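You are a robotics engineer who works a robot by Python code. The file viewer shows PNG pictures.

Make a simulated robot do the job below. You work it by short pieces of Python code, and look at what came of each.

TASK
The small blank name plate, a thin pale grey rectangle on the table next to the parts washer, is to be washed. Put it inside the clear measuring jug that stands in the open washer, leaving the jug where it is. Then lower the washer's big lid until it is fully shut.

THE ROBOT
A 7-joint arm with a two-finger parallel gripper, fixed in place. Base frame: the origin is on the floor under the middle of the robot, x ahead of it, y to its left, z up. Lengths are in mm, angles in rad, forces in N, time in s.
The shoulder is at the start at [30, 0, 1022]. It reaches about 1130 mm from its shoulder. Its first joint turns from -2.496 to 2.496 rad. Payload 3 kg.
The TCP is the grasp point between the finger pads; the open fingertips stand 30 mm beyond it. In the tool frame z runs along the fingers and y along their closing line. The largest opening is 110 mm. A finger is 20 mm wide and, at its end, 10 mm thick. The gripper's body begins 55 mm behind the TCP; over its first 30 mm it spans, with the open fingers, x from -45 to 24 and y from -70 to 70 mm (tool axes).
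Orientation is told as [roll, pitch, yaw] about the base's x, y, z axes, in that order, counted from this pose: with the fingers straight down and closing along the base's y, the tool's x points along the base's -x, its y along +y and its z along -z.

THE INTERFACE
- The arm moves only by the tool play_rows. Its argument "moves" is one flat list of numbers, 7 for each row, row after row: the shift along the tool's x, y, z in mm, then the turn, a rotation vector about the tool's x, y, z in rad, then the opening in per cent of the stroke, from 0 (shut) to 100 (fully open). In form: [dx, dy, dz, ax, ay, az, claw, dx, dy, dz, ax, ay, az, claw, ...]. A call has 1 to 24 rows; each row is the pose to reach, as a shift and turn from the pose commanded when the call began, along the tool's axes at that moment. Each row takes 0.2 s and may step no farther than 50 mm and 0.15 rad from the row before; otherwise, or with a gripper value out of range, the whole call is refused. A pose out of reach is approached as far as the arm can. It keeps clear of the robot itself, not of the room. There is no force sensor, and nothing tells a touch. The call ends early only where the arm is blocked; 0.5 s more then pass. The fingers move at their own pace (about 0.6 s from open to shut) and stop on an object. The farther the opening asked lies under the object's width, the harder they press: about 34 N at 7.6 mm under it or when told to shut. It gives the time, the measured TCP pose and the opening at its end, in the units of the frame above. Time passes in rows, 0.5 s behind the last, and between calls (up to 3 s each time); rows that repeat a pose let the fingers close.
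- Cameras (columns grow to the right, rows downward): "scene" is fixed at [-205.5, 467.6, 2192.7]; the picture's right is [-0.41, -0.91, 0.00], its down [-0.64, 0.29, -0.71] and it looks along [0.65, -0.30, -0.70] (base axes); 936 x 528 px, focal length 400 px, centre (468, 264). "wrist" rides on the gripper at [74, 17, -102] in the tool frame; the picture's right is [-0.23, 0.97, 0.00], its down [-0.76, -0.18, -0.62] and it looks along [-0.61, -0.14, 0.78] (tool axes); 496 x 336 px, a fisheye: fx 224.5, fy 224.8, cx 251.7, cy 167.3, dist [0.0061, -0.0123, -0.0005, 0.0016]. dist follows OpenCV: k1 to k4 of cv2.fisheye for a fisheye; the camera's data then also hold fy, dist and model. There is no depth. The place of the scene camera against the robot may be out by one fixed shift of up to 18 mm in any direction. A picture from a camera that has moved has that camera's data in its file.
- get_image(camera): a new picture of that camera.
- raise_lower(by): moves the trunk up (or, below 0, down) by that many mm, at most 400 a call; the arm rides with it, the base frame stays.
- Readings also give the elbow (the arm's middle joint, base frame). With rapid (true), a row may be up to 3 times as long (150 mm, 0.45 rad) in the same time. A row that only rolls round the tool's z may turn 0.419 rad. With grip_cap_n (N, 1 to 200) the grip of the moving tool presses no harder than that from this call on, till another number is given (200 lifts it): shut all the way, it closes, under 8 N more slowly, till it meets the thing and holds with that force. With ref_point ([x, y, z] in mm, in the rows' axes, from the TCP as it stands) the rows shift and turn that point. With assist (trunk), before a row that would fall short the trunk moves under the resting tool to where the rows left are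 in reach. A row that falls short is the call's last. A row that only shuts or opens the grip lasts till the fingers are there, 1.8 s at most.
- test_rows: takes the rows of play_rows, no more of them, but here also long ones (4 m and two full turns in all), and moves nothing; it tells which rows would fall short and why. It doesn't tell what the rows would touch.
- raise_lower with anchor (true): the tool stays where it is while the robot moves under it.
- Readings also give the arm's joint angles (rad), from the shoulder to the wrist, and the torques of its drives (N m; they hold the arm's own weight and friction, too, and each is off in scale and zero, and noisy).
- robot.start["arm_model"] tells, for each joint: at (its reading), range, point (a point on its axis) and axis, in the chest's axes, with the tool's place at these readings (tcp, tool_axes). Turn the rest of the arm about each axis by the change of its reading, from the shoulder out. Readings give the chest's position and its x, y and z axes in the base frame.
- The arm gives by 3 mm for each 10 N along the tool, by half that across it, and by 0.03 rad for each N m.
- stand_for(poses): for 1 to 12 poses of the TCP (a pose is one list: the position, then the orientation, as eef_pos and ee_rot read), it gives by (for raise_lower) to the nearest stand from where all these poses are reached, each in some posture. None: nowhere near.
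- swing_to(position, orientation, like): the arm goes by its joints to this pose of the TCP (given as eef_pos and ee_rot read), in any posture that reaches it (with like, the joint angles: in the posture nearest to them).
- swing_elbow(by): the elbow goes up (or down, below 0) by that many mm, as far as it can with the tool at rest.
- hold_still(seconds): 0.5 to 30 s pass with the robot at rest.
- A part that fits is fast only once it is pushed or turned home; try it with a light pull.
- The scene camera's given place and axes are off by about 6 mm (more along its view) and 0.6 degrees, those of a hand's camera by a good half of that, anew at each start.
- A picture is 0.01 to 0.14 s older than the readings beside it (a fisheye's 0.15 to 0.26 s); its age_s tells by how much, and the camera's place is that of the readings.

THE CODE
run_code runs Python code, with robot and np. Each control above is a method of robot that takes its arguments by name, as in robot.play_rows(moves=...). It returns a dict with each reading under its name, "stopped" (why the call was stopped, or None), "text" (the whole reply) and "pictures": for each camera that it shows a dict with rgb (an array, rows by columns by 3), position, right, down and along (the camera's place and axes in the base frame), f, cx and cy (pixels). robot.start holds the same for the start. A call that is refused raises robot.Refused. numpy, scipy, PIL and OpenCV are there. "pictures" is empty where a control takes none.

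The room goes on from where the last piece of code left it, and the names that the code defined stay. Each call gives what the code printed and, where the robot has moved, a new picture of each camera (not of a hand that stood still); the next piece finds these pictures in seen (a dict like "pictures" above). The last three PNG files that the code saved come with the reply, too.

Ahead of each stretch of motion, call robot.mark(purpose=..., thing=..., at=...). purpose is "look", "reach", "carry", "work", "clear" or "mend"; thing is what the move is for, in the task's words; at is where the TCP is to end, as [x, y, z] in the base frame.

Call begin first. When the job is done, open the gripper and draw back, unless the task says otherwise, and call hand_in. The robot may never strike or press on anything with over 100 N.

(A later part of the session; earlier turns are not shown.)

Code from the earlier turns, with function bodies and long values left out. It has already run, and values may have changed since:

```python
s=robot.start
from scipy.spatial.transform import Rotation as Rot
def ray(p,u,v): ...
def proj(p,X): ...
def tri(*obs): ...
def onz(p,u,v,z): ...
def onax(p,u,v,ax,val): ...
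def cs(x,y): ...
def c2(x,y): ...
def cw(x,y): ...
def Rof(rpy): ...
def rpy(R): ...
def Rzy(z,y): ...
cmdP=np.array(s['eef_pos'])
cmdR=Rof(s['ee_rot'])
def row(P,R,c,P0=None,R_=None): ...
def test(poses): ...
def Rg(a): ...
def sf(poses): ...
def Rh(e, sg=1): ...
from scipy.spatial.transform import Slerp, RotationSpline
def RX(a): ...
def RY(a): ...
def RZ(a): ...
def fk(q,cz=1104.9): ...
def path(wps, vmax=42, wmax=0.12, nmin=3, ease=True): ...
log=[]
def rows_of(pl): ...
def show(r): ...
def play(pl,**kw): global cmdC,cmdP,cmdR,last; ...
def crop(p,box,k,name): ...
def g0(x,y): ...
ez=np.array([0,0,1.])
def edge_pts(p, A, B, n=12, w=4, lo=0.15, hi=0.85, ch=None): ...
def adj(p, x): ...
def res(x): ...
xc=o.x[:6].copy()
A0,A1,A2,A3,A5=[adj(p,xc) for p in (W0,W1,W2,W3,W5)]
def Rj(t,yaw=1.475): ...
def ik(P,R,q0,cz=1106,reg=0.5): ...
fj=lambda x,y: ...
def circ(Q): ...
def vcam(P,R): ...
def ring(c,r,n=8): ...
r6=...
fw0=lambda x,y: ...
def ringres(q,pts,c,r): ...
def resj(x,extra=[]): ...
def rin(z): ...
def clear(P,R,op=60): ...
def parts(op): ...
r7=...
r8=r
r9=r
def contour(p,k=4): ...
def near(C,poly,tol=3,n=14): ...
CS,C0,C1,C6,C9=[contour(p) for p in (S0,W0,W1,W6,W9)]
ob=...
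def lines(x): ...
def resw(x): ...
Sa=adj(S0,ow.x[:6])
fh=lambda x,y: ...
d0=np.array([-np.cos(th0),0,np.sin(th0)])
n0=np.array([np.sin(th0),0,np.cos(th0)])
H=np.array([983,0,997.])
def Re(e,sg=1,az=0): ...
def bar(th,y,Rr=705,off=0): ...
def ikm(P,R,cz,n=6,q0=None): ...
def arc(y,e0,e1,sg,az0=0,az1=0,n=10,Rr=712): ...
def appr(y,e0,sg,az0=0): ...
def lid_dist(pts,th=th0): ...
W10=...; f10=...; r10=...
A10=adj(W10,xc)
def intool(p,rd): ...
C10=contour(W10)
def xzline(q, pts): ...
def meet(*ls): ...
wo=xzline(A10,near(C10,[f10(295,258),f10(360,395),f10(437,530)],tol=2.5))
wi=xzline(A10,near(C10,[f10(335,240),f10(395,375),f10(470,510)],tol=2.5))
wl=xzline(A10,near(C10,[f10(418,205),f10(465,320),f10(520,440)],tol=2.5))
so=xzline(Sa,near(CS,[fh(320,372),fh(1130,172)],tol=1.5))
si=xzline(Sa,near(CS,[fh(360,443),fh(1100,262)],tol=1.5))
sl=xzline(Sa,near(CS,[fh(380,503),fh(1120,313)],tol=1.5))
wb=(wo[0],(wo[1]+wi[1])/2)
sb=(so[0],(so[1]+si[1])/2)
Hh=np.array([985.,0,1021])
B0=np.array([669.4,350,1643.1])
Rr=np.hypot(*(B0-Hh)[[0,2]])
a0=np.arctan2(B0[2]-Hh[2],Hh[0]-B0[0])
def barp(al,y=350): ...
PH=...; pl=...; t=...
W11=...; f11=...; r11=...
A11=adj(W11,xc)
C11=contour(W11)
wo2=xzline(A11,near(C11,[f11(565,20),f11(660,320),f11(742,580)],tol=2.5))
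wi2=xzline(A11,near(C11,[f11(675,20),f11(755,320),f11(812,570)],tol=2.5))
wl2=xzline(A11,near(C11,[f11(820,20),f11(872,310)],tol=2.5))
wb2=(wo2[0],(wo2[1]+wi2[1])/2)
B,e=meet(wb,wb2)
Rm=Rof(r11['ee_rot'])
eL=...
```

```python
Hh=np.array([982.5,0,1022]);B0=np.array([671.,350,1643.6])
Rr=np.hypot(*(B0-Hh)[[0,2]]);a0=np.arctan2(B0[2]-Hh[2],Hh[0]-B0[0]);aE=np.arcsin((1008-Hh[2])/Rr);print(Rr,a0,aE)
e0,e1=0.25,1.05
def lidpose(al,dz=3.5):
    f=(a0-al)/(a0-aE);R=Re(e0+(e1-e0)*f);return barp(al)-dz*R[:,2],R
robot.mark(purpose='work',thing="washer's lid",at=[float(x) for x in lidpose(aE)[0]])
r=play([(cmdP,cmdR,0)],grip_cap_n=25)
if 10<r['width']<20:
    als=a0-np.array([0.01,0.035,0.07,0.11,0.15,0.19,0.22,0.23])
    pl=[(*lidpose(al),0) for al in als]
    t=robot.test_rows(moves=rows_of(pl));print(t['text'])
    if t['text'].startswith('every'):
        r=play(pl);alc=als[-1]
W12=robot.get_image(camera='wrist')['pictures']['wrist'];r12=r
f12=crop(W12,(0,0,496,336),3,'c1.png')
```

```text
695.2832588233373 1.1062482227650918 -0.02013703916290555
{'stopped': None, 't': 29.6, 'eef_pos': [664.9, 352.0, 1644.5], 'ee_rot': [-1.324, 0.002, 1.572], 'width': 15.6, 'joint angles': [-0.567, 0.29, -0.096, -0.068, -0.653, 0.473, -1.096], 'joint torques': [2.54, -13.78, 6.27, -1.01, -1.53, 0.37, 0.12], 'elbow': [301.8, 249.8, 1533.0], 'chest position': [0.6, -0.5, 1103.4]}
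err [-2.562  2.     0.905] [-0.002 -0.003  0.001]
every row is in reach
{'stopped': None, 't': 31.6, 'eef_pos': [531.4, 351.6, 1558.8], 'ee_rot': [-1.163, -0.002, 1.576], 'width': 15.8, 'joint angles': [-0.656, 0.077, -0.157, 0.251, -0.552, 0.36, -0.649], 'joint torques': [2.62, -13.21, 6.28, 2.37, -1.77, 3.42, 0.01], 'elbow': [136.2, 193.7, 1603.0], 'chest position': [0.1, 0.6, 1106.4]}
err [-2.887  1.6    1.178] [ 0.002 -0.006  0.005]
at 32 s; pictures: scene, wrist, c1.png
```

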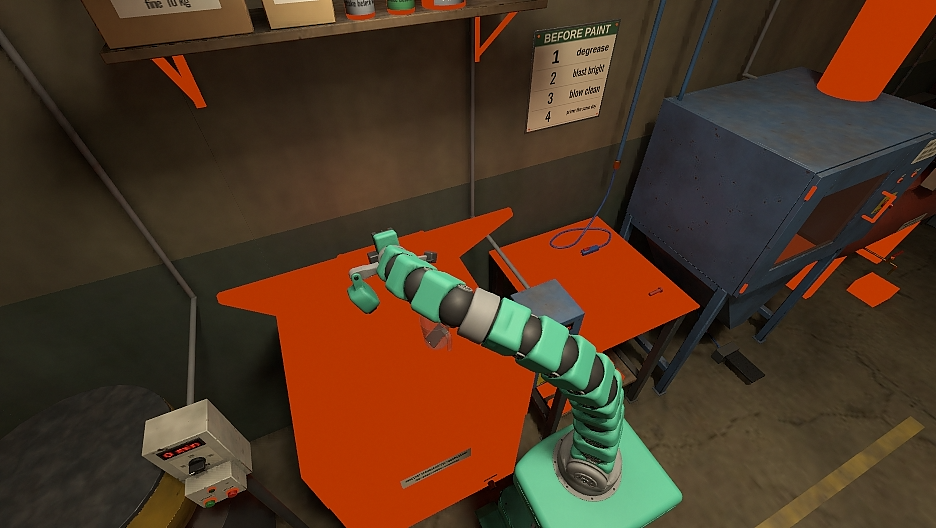

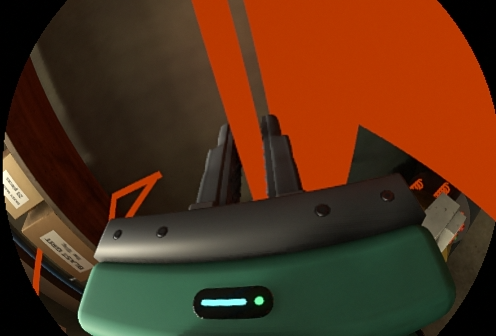

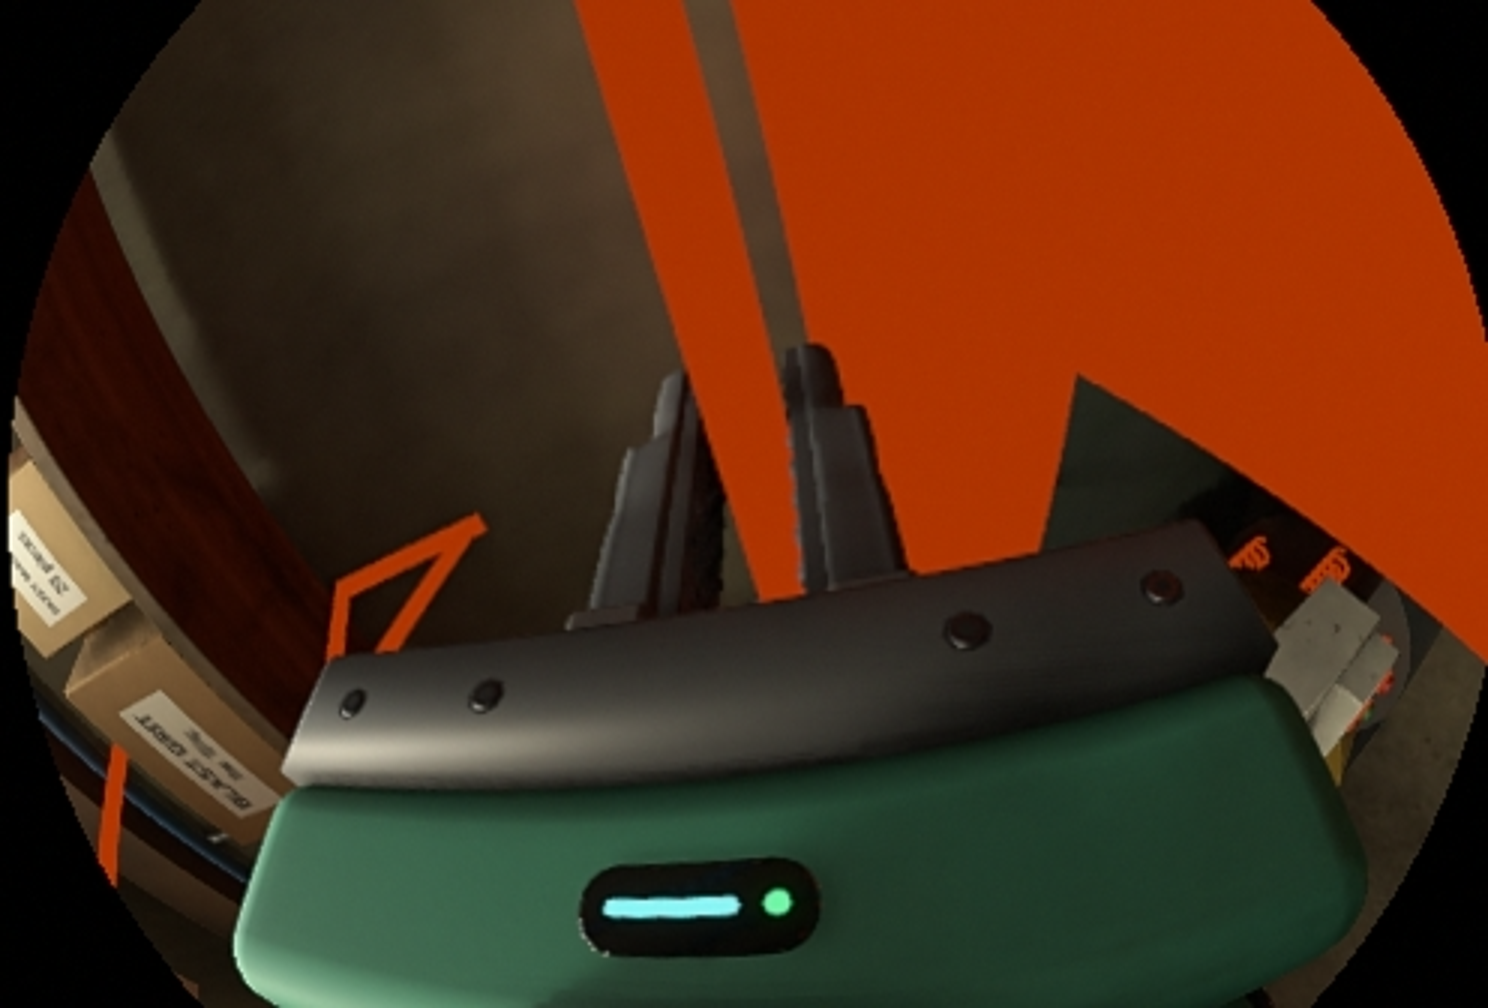

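```python
def bar_in_tool(W,rd,dia=15.7,vs=range(8,100,6)):
    Tq=vcam([0,0,0],np.eye(3));a_=W['rgb'].astype(float);F=a_[...,0]-a_[...,2];out=[[],[]]
    for v in vs:
        uc=int(np.interp(v,[0,100],[212,238]));top=F[v,uc];thr=0.5*(top+15)
        i=uc
        while F[v,i-1]>thr and i>uc-45: i-=1
        j=uc
        while F[v,j+1]>thr and j<uc+45: j+=1
        ul=i-(F[v,i]-thr)/(F[v,i]-F[v,i-1]+1e-9);ur=j+(F[v,j]-thr)/(F[v,j]-F[v,j+1]+1e-9)
        for k,uu in enumerate((ul,ur)):
            d=ray(Tq,uu,v)[1];out[k].append(np.arctan2(d[1],d[2]))
    l,r_=np.median(out[0]),np.median(out[1]);D=dia/2/np.sin((r_-l)/2);m=(l+r_)/2
    return np.array([0,Tq['position'][1]+D*np.sin(m),Tq['position'][2]+D*np.cos(m)]),np.std(out,axis=1)
for W,rd in ((W11,r11),(W12,r12)):
    b,sd=bar_in_tool(W,rd);X=np.array(rd['eef_pos'])+Rof(rd['ee_rot'])@b;print(b,sd,X,np.hypot(*(X-Hh)[[0,2]]))
# gravity model from free readings, then the outside force
def jac(q,cz):
    P,R,pts,_=fk(q,cz);J=np.zeros((6,7));Jp=np.zeros((len(pts),7))
    for i in range(7):
        dq=np.array(q,float);dq[i]+=1e-5;P2,R2,pts2,_=fk(dq,cz)
        J[:3,i]=(P2-P)/1e-5/1000;J[3:,i]=Rot.from_matrix(R2@R.T).as_rotvec()/1e-5;Jp[:,i]=(pts2[:,2]-pts[:,2])/1e-5/1000
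    return J,Jp
nseg=np.array([1,3,2,4,1,3,1.])
free=[s,log[0],log[1],r6,r7,r8,r9,r10,r11]
def gb(rd):
    J,Jp=jac(rd['joint angles'],1106);return np.c_[Jp[1:6].sum(0),Jp[6:11].sum(0),Jp[11:14].sum(0),Jp[14]]/nseg[:,None]
Ag=np.vstack([gb(r_) for r_ in free]);bg=np.concatenate([r_['joint torques'] for r_ in free])
mg=np.linalg.lstsq(Ag,bg,rcond=None)[0];print(mg,(Ag@mg-bg).reshape(-1,7).std(0))
def force(rd):
    J,_=jac(rd['joint angles'],1106);tau=np.array(rd['joint torques'])-gb(rd)@mg
    A=(J.T/nseg[:,None])[:,:3];F=np.linalg.lstsq(A,tau,rcond=None)[0];return F.round(1),(A@F-tau).round(1)
for rd in (log[2],log[-2],log[-1]): print('force by the arm',force(rd))
rest=[lidpose(al) for al in np.linspace(alc,aE,16)[1:]]
print(test(rest)['text'])
q=np.array(last['joint angles'])
for (P,R),al in zip(rest,np.linspace(alc,aE,16)[1:]):
    q,er=ik(P,R,q,reg=2);pts=fk(q)[2];print(P.round(),q.round(2),round(er,1),lid_dist(pts[:-1],al).min().round(),pts[:,2][1:-2].min().round())
```

```text
[ 0.    -0.046  3.194] [0. 0.] [ 670.105  351.201 1642.948] 695.1025917810749
[0.    1.689 5.025] [0.    0.001] [ 535.342  351.628 1555.257] 695.9255890029264
[ 4.55   9.874 -2.947 11.013] [0.314 1.353 0.207 0.824 0.075 0.412 0.051]
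force by the arm (array([  1.3,   8.3, -20.7]), array([-1.5,  0.6,  0.7, -2.1, -0.7,  1.8,  0. ]))
force by the arm (array([  4.5,  -3.5, -10. ]), array([ 1.3,  0.1, -1.2, -0.4,  0.7,  0.3, -0.1]))
force by the arm (array([-14. , -16.9, -14.4]), array([ 1. ,  0.5, -0.9, -1.7,  1.4,  1.5, -0. ]))
every row is in reach
[ 503.  350. 1530.] [-0.69  0.05 -0.17  0.29 -0.51  0.35 -0.6 ] 0.0 127.0 1178.0
[ 474.  350. 1501.] [-0.73  0.04 -0.19  0.32 -0.47  0.35 -0.55] 0.0 127.0 1178.0
[ 446.  350. 1470.] [-0.78  0.02 -0.21  0.35 -0.43  0.34 -0.5 ] 0.0 128.0 1178.0
[ 421.  350. 1438.] [-0.83  0.01 -0.23  0.38 -0.39  0.33 -0.46] 0.0 129.0 1178.0
[ 397.  350. 1404.] [-0.89 -0.   -0.25  0.41 -0.34  0.32 -0.42] 0.0 130.0 1178.0
[ 376.  350. 1368.] [-0.95 -0.01 -0.26  0.44 -0.3   0.31 -0.37] 0.0 131.0 1178.0
[ 356.  350. 1332.] [-1.   -0.01 -0.28  0.47 -0.26  0.29 -0.33] 0.0 133.0 1178.0
[ 339.  350. 1294.] [-1.06 -0.   -0.29  0.49 -0.22  0.28 -0.28] 0.0 135.0 1178.0
[ 324.  350. 1255.] [-1.11  0.   -0.3   0.51 -0.18  0.25 -0.24] 0.0 136.0 1178.0
[ 312.  350. 1216.] [-1.15  0.02 -0.3   0.54 -0.15  0.23 -0.2 ] 0.0 139.0 1178.0
[ 302.  350. 1176.] [-1.19  0.03 -0.3   0.56 -0.12  0.2  -0.17] 0.0 141.0 1178.0
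[ 294.  350. 1135.] [-1.21  0.05 -0.3   0.57 -0.09  0.17 -0.13] 0.0 143.0 1178.0
[ 289.  350. 1094.] [-1.22  0.08 -0.29  0.59 -0.07  0.14 -0.11] 0.0 146.0 1178.0
[ 286.  350. 1053.] [-1.22  0.1  -0.29  0.6  -0.05  0.1  -0.09] 0.0 149.0 1178.0
[ 286.  350. 1011.] [-1.2   0.13 -0.28  0.6  -0.04  0.07 -0.08] 0.0 151.0 1178.0
at 32 s; pictures: scene, wrist
```

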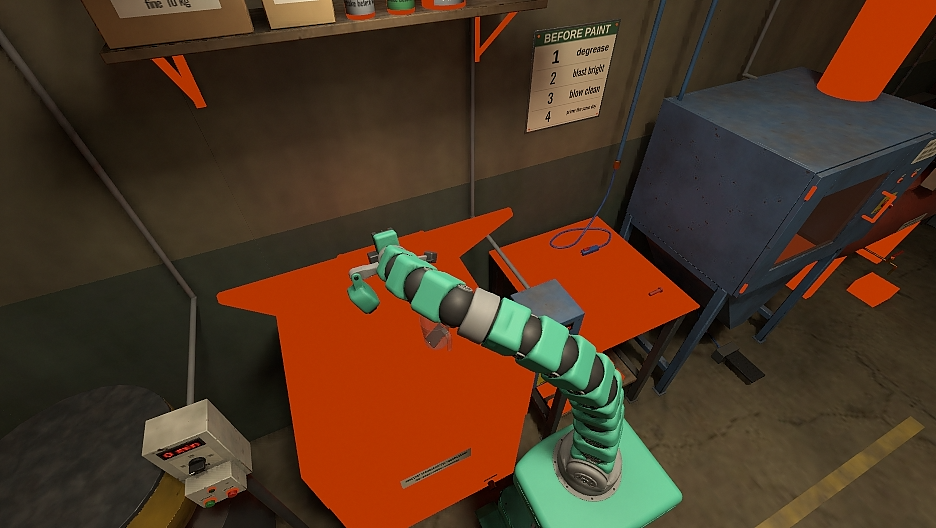

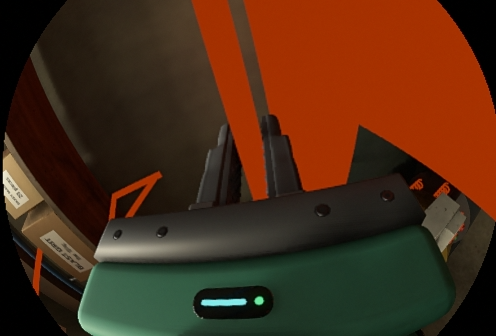

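```python
def lidpose(al,dz=4.5,y=351.3):
    f=(a0-al)/(a0-aE);R=Re(e0+(e1-e0)*f);return barp(al,y)-dz*R[:,2],R
w=np.array([0.35,0.7]+[1]*15+[0.7,0.35]);als=alc+(0.10-alc)*np.cumsum(w)/w.sum()
pl=[(*lidpose(al),0) for al in als]
t=robot.test_rows(moves=rows_of(pl));print(t['text'])
if t['text'].startswith('every'):
    r=play(pl);alc=als[-1]
W13=robot.get_image(camera='wrist')['pictures']['wrist'];r13=r
f13=crop(W13,(0,0,496,336),3,'c1.png')
print(force(r))
```

```text
every row is in reach
{'stopped': None, 't': 35.8, 'eef_pos': [288.1, 352.4, 1092.6], 'ee_rot': [-0.615, -0.006, 1.575], 'width': 15.9, 'joint angles': [-1.229, 0.075, -0.307, 0.588, -0.028, 0.134, -0.127], 'joint torques': [-1.84, -10.22, 2.96, 5.8, 0.14, 3.63, -0.03], 'elbow': [14.0, 267.7, 1462.4], 'chest position': [0.6, 1.2, 1106.5]}
err [-0.027  1.1   -2.511] [ 0.006 -0.009  0.004]
(array([-15.5, -19.4,  -1.2]), array([ 1.4, -0.2,  2.1, -1.5,  0.5,  1.6,  0. ]))
at 36 s; pictures: scene, wrist, c1.png
```

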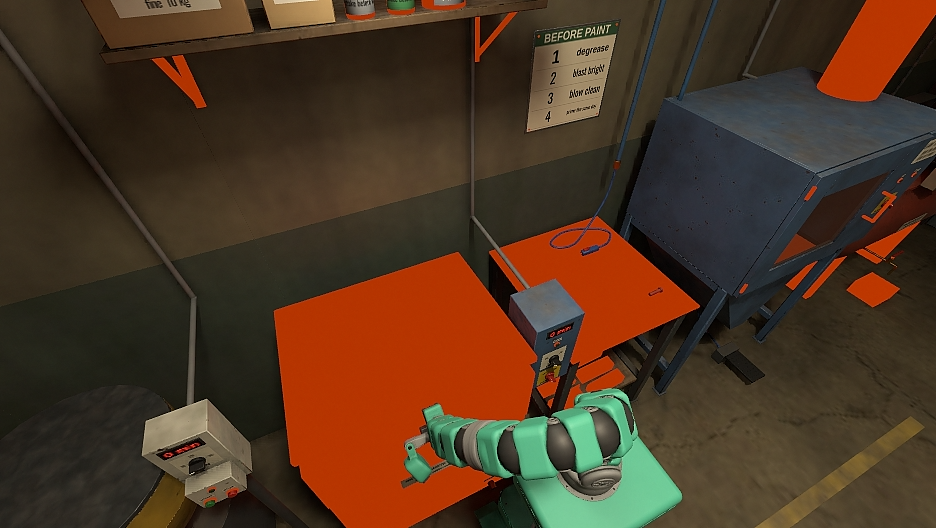

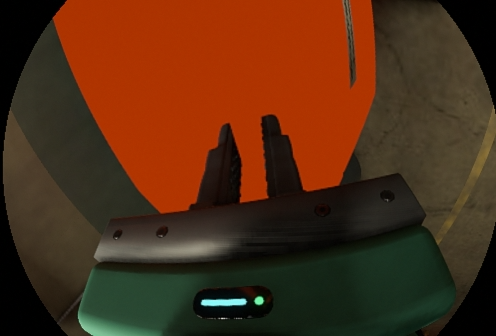

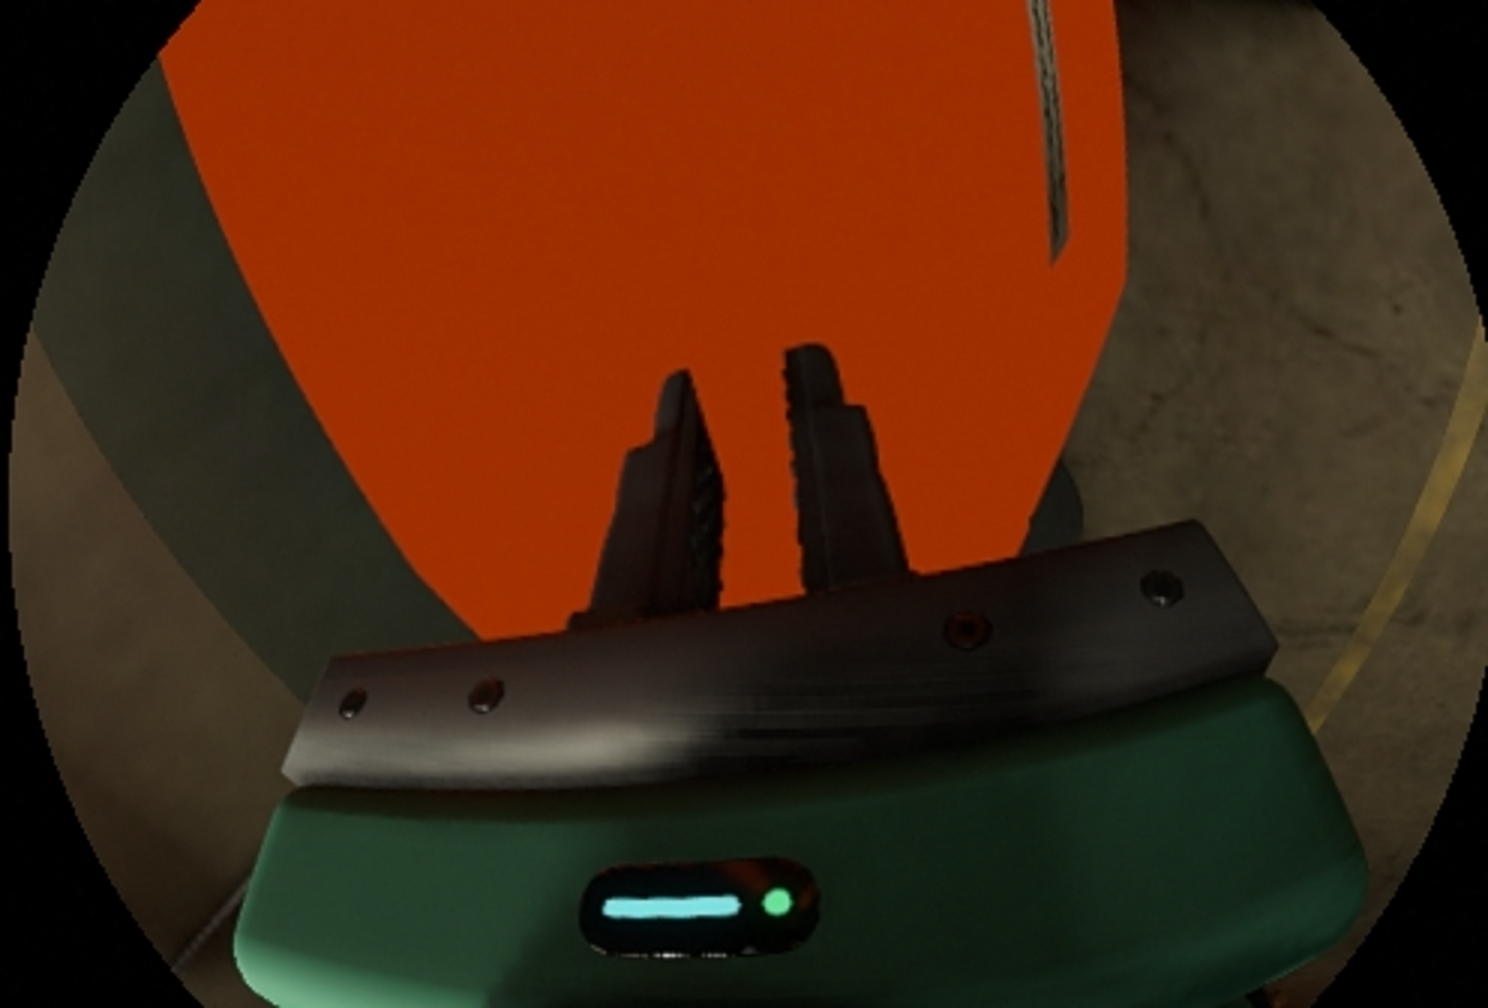

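```python
S13=seen['scene']
k1=crop(S13,(270,440,330,500),14,'c1.png')
k2=crop(S13,(495,340,565,430),12,'c2.png')
CS13=contour(S13)
eL=near(CS13,[(275,316),(290,458)],tol=2)
X=np.array([onax(Sa,*uv,1,733) for uv in eL]);print(X[:,[0,2]].round(1).T)
X=np.array([onax(Sa,*uv,1,732.3) for uv in ob[2][2]]);print(X[:,[0,2]].round(1).T)
eR=near(CS13,[(462,258),(505,312)],tol=3)
X=np.array([onax(Sa,*uv,1,-33) for uv in eR]);print(X[:,[0,2]].round(1).T)
X=np.array([onax(Sa,*uv,1,-33) for uv in ob[0][2]]);print(X[:,[0,2]].round(1).T)
```

```text
[[ 918.7  862.4  808.6  758.1  710.   664.3  620.7  579.2  539.9  503.   467.5  433.4  400.9  369.8]
 [1026.5 1031.3 1036.4 1040.7 1044.9 1049.  1052.9 1056.6 1060.3 1063.6 1067.1 1070.5 1073.5 1076.3]]
[[918.4 863.7 812.  762.2 714.8 669.4 626.3 584.7 544.3 505.9 468.9 433.3 399.1 366.2]
 [997.9 997.5 996.5 996.  995.5 994.8 993.7 993.  993.  992.5 992.  991.8 991.1 990.7]]
[[ 933.6  898.2  864.   831.   800.   769.5  741.1  712.8  685.7  660.3  634.3  609.4  586.2  563. ]
 [1018.4 1022.5 1026.3 1029.7 1032.9 1036.9 1039.6 1043.  1045.7 1048.5 1051.5 1054.2 1056.5 1059.4]]
[[919.8 868.6 817.5 768.8 721.8 677.2 635.  594.6 554.4 516.9 480.5 445.  411.1 377.8]
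 [987.9 987.2 988.2 988.8 989.6 989.7 989.  989.1 989.5 989.9 990.3 990.  989.1 989.5]]
at 36 s; pictures: c1.png, c2.png
```

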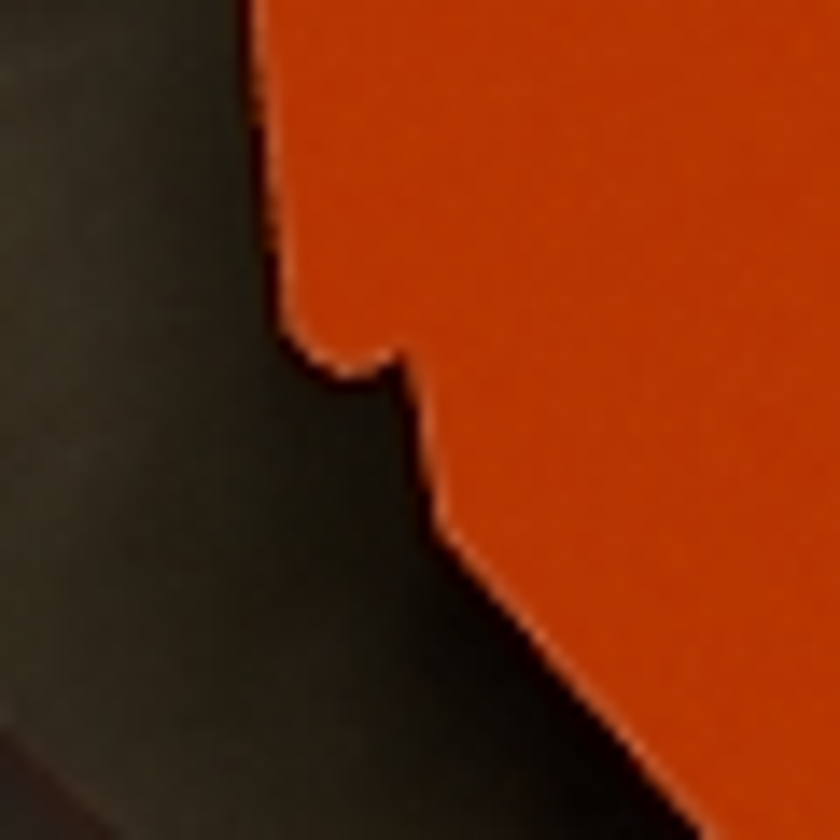

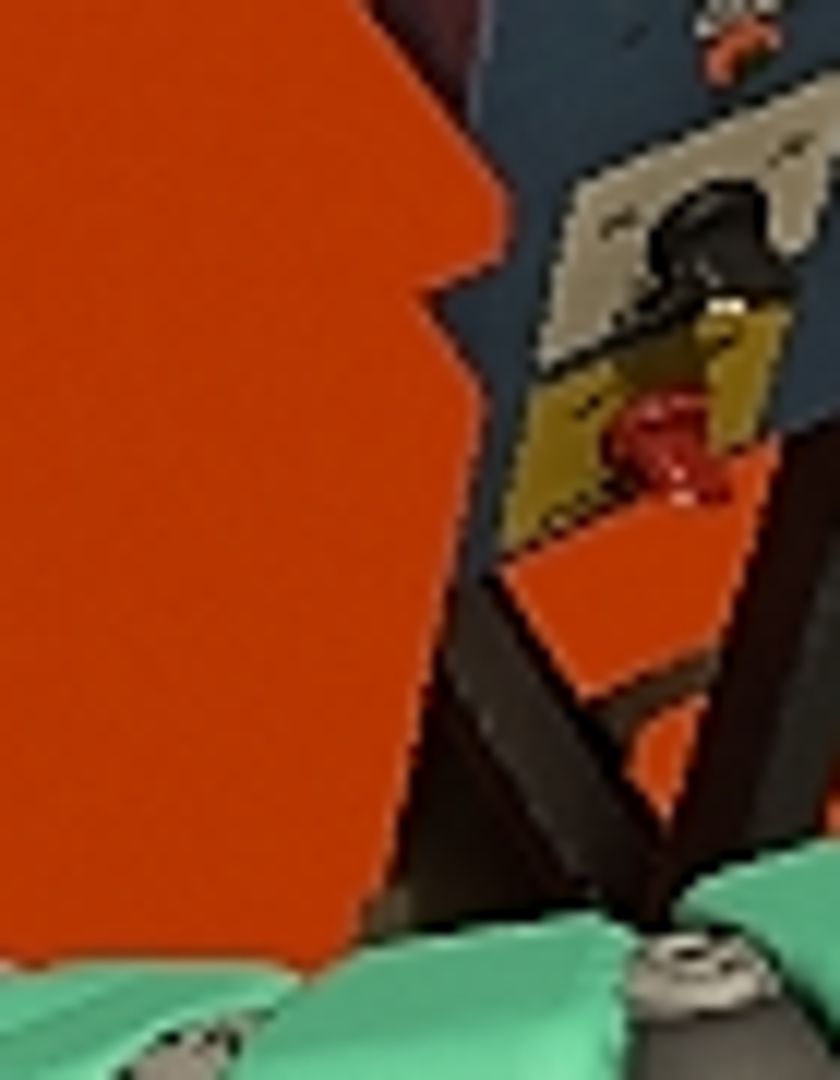

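```python
als=[0.088,0.066,0.044,0.024,0.008,-0.004,-0.012,-0.016]
pl=[(*lidpose(al,y=352),0) for al in als]
print(pl[-1][0])
t=robot.test_rows(moves=rows_of(pl));print(t['text'])
if t['text'].startswith('every'):
    r=play(pl);alc=als[-1]
print(force(r))
S14=robot.get_image(camera='scene')['pictures']['scene'];r14=r
k1=crop(S14,(270,440,330,500),14,'c1.png')
k2=crop(S14,(495,340,565,430),12,'c2.png')
def slopes(S):
    C=contour(S)
    XL=np.array([onax(Sa,*uv,1,733) for uv in near(C,[(275,316),(297,465)],tol=4)]);XR=np.array([onax(Sa,*uv,1,-33) for uv in near(C,[(462,258),(528,355)],tol=4)])
    return np.polyfit(XL[:,0]-983,XL[:,2],1),np.polyfit(XR[:,0]-983,XR[:,2],1)
print('lid',slopes(S14))
XL=np.array([onax(Sa,*uv,1,733) for uv in ob[2][2]]);XR=np.array([onax(Sa,*uv,1,-33) for uv in ob[0][2]]);print('rim',np.polyfit(XL[:,0]-983,XL[:,2],1),np.polyfit(XR[:,0]-983,XR[:,2],1))
```

```text
[ 285.055  352.    1014.773]
every row is in reach
{'stopped': None, 't': 37.8, 'eef_pos': [286.8, 351.4, 1023.1], 'ee_rot': [-0.535, -0.005, 1.573], 'width': 15.7, 'joint angles': [-1.21, 0.124, -0.288, 0.6, -0.009, 0.075, -0.103], 'joint torques': [-6.78, 35.19, 13.43, 18.47, 1.73, 4.28, 0.13], 'elbow': [40.6, 302.5, 1424.7], 'chest position': [1.6, 0.4, 1105.8]}
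err [ 1.745 -0.6    8.327] [ 0.005 -0.011  0.002]
(array([ -17.4,   -8.4, -113.5]), array([ 2.7, -1.1,  5. , -1.3,  2.3,  0.8, -0.1]))
lid (array([   0.014, 1021.283]), array([  -0.004, 1014.106]))
rim [  0.013 995.715] [ -0.004 987.788]
at 38 s; pictures: scene, wrist, c1.png, c2.png
```

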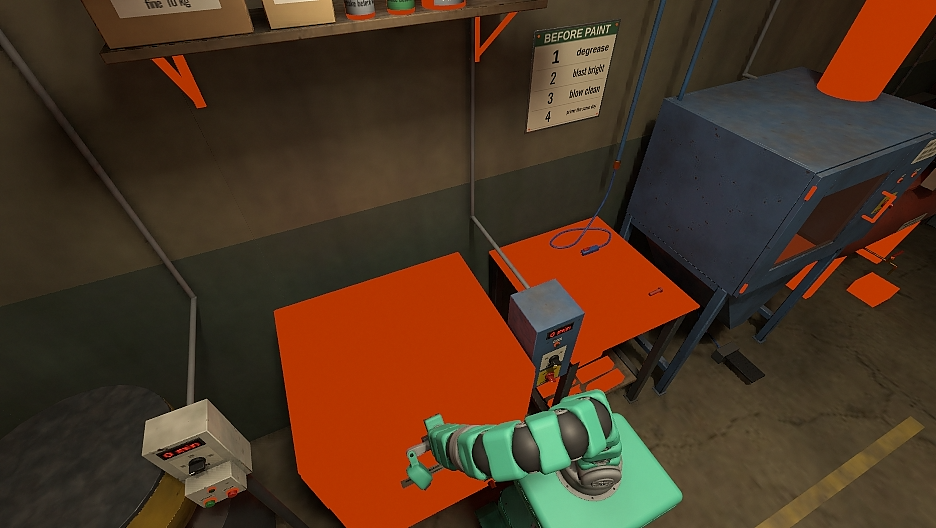

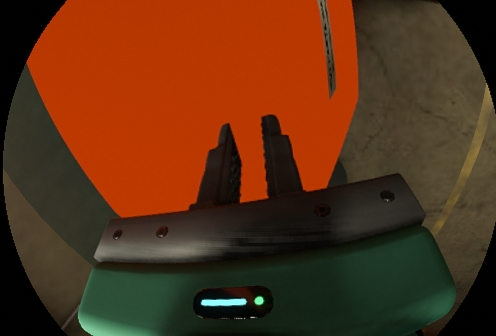

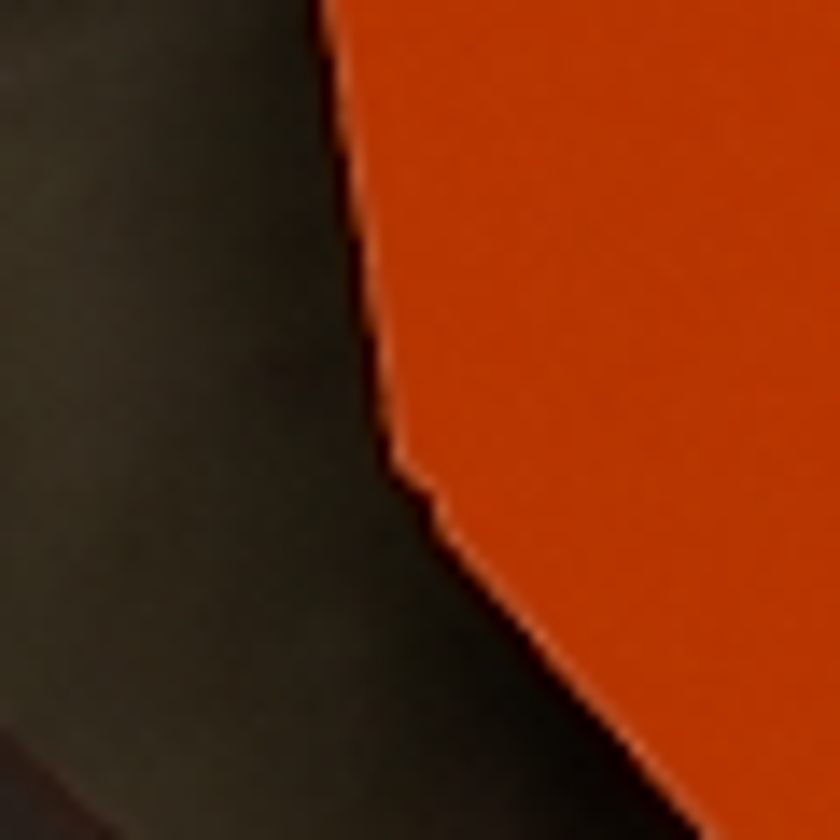

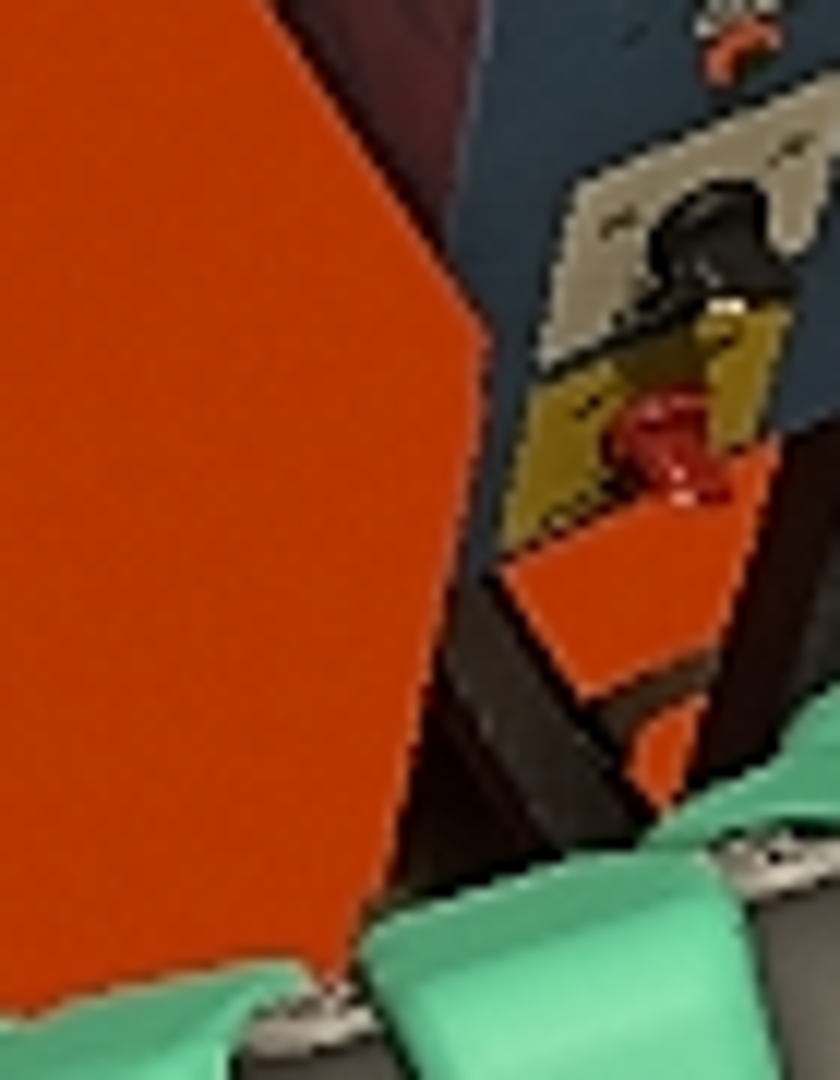

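```python
Rk=cmdR.copy();zt=Rk[:,2];Pk=np.array([286.3,351.5,1023.0])
Pend=Pk-150*zt+np.array([0,0,25])
robot.mark(purpose='clear',thing="washer's lid",at=[float(x) for x in Pend])
r=play([(Pk,Rk,0),(Pk,Rk,30),(Pk,Rk,30),(Pk,Rk,30)],grip_cap_n=200)
print(force(r))
if r['width']>26:
    pl=[(Pk-8*zt,Rk,31),(Pk-28*zt,Rk,32),(Pk-55*zt,Rk,36),(Pk-85*zt+5*ez,Rk,60),(Pk-115*zt+14*ez,Rk,90),(Pk-140*zt+22*ez,Rk,100),(Pend,Rk,100)]
    t=robot.test_rows(moves=rows_of(pl));print(t['text'])
    if t['text'].startswith('every'):
        r=play(pl);print(force(r))
S15=robot.get_image(camera='scene')['pictures']['scene']
print('lid',slopes(S15))
k1=crop(S15,(270,440,330,500),14,'c1.png')
k2=crop(S15,(495,270,600,400),9,'c2.png')
```

```text
{'stopped': None, 't': 38.9, 'eef_pos': [284.4, 351.2, 1022.5], 'ee_rot': [-0.525, -0.002, 1.573], 'width': 33.0, 'joint angles': [-1.203, 0.122, -0.278, 0.6, -0.016, 0.079, -0.115], 'joint torques': [0.39, -14.62, 0.83, -1.34, -0.27, -0.16, -0.01], 'elbow': [45.9, 300.0, 1423.8], 'chest position': [0.2, -0.3, 1105.9]}
err [-1.9 -0.3 -0.5] [ 0.002 -0.001  0.002]
(array([ 0.2, -4.2,  1.5]), array([ 0.7, -0.1,  1.3, -0.9, -0.1,  1.1,  0. ]))
every row is in reach
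{'stopped': None, 't': 40.8, 'eef_pos': [210.4, 352.4, 1179.5], 'ee_rot': [-0.524, 0.002, 1.576], 'width': 109.5, 'joint angles': [-1.353, 0.009, -0.243, 0.548, -0.038, 0.272, -0.159], 'joint torques': [0.31, -12.45, 0.78, -3.75, -0.69, -0.17, 0.02], 'elbow': [-19.1, 199.0, 1528.3], 'chest position': [0.2, -0.2, 1106.0]}
err [-0.882  0.9    1.606] [-0.002 -0.     0.005]
(array([-0.9, -5.7,  6.2]), array([ 0.4,  0.3,  1.1, -0.9, -0.8,  1.1, -0. ]))
lid (array([   0.014, 1021.222]), array([  -0.004, 1014.056]))
at 41 s; pictures: scene, wrist, c1.png, c2.png
```

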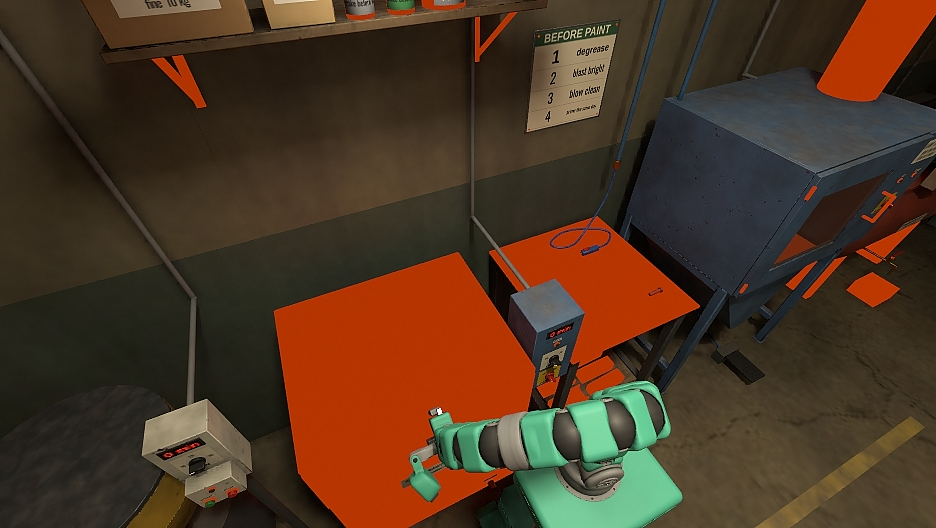

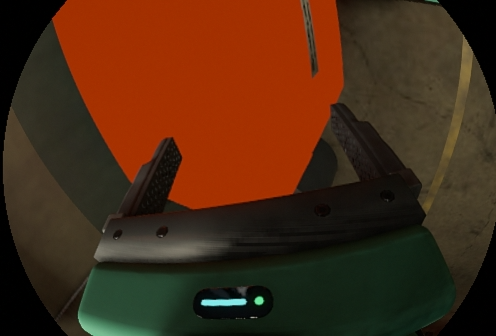

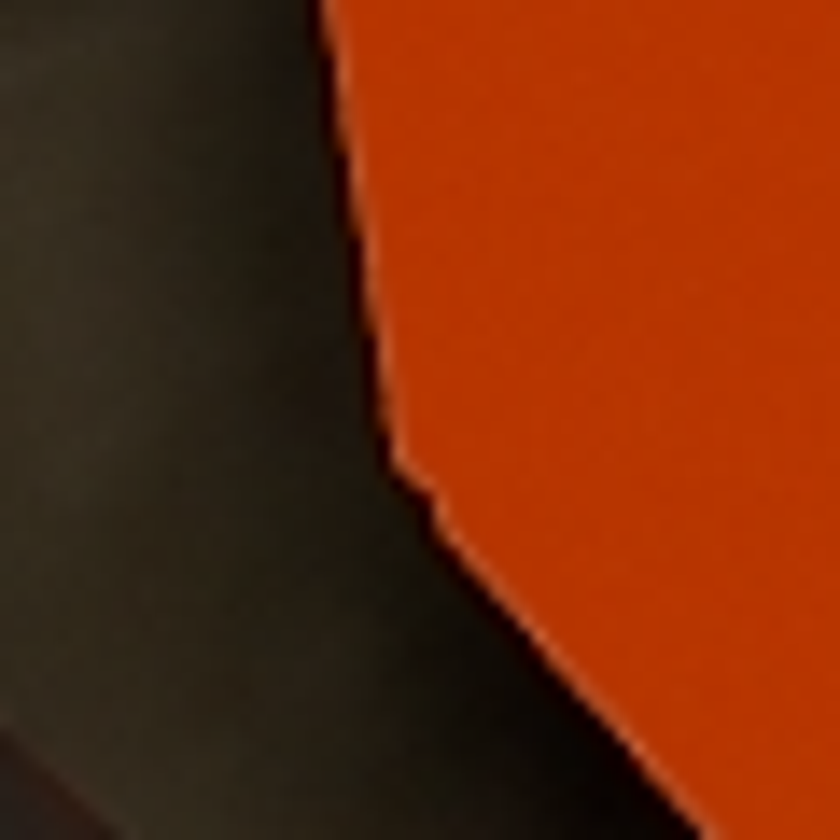

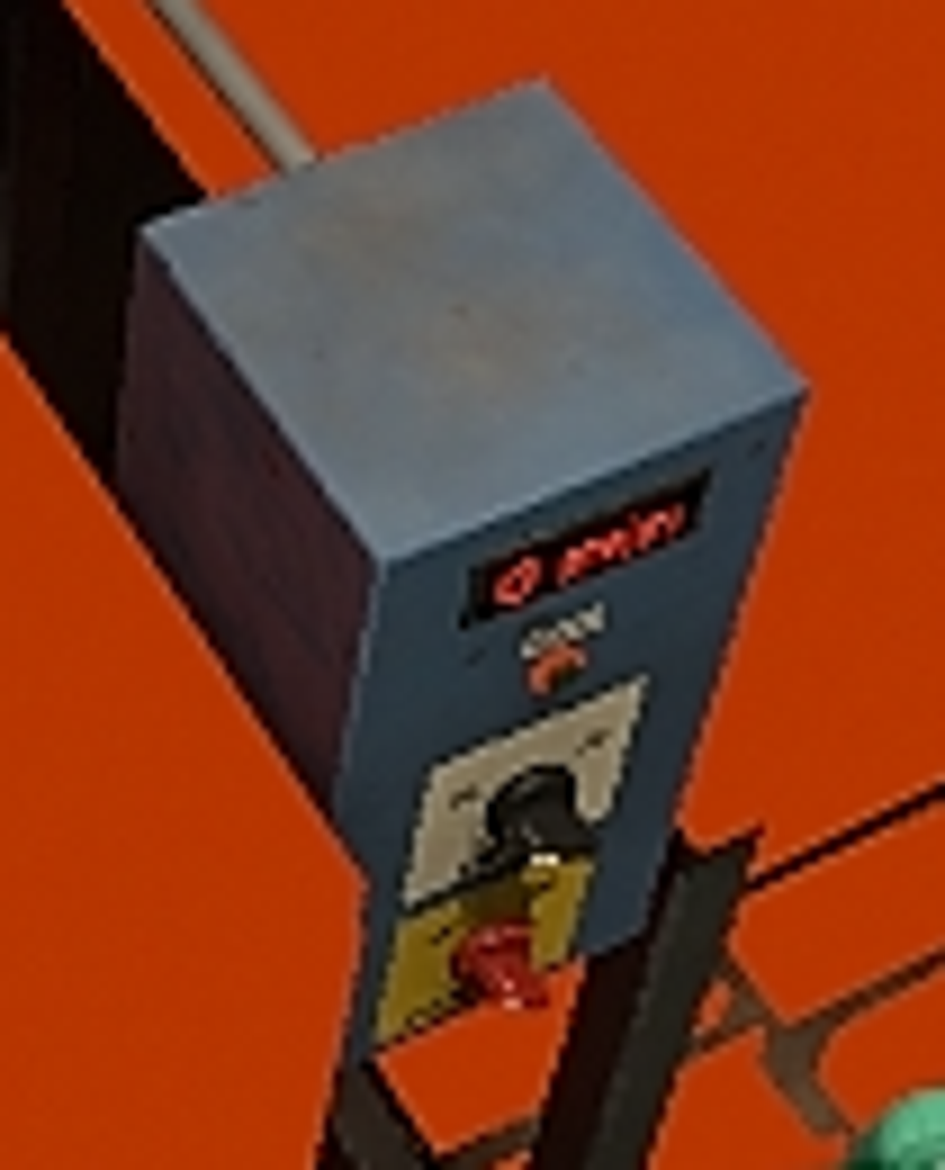

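Request:
hand_in()

```text
Handed in.
```

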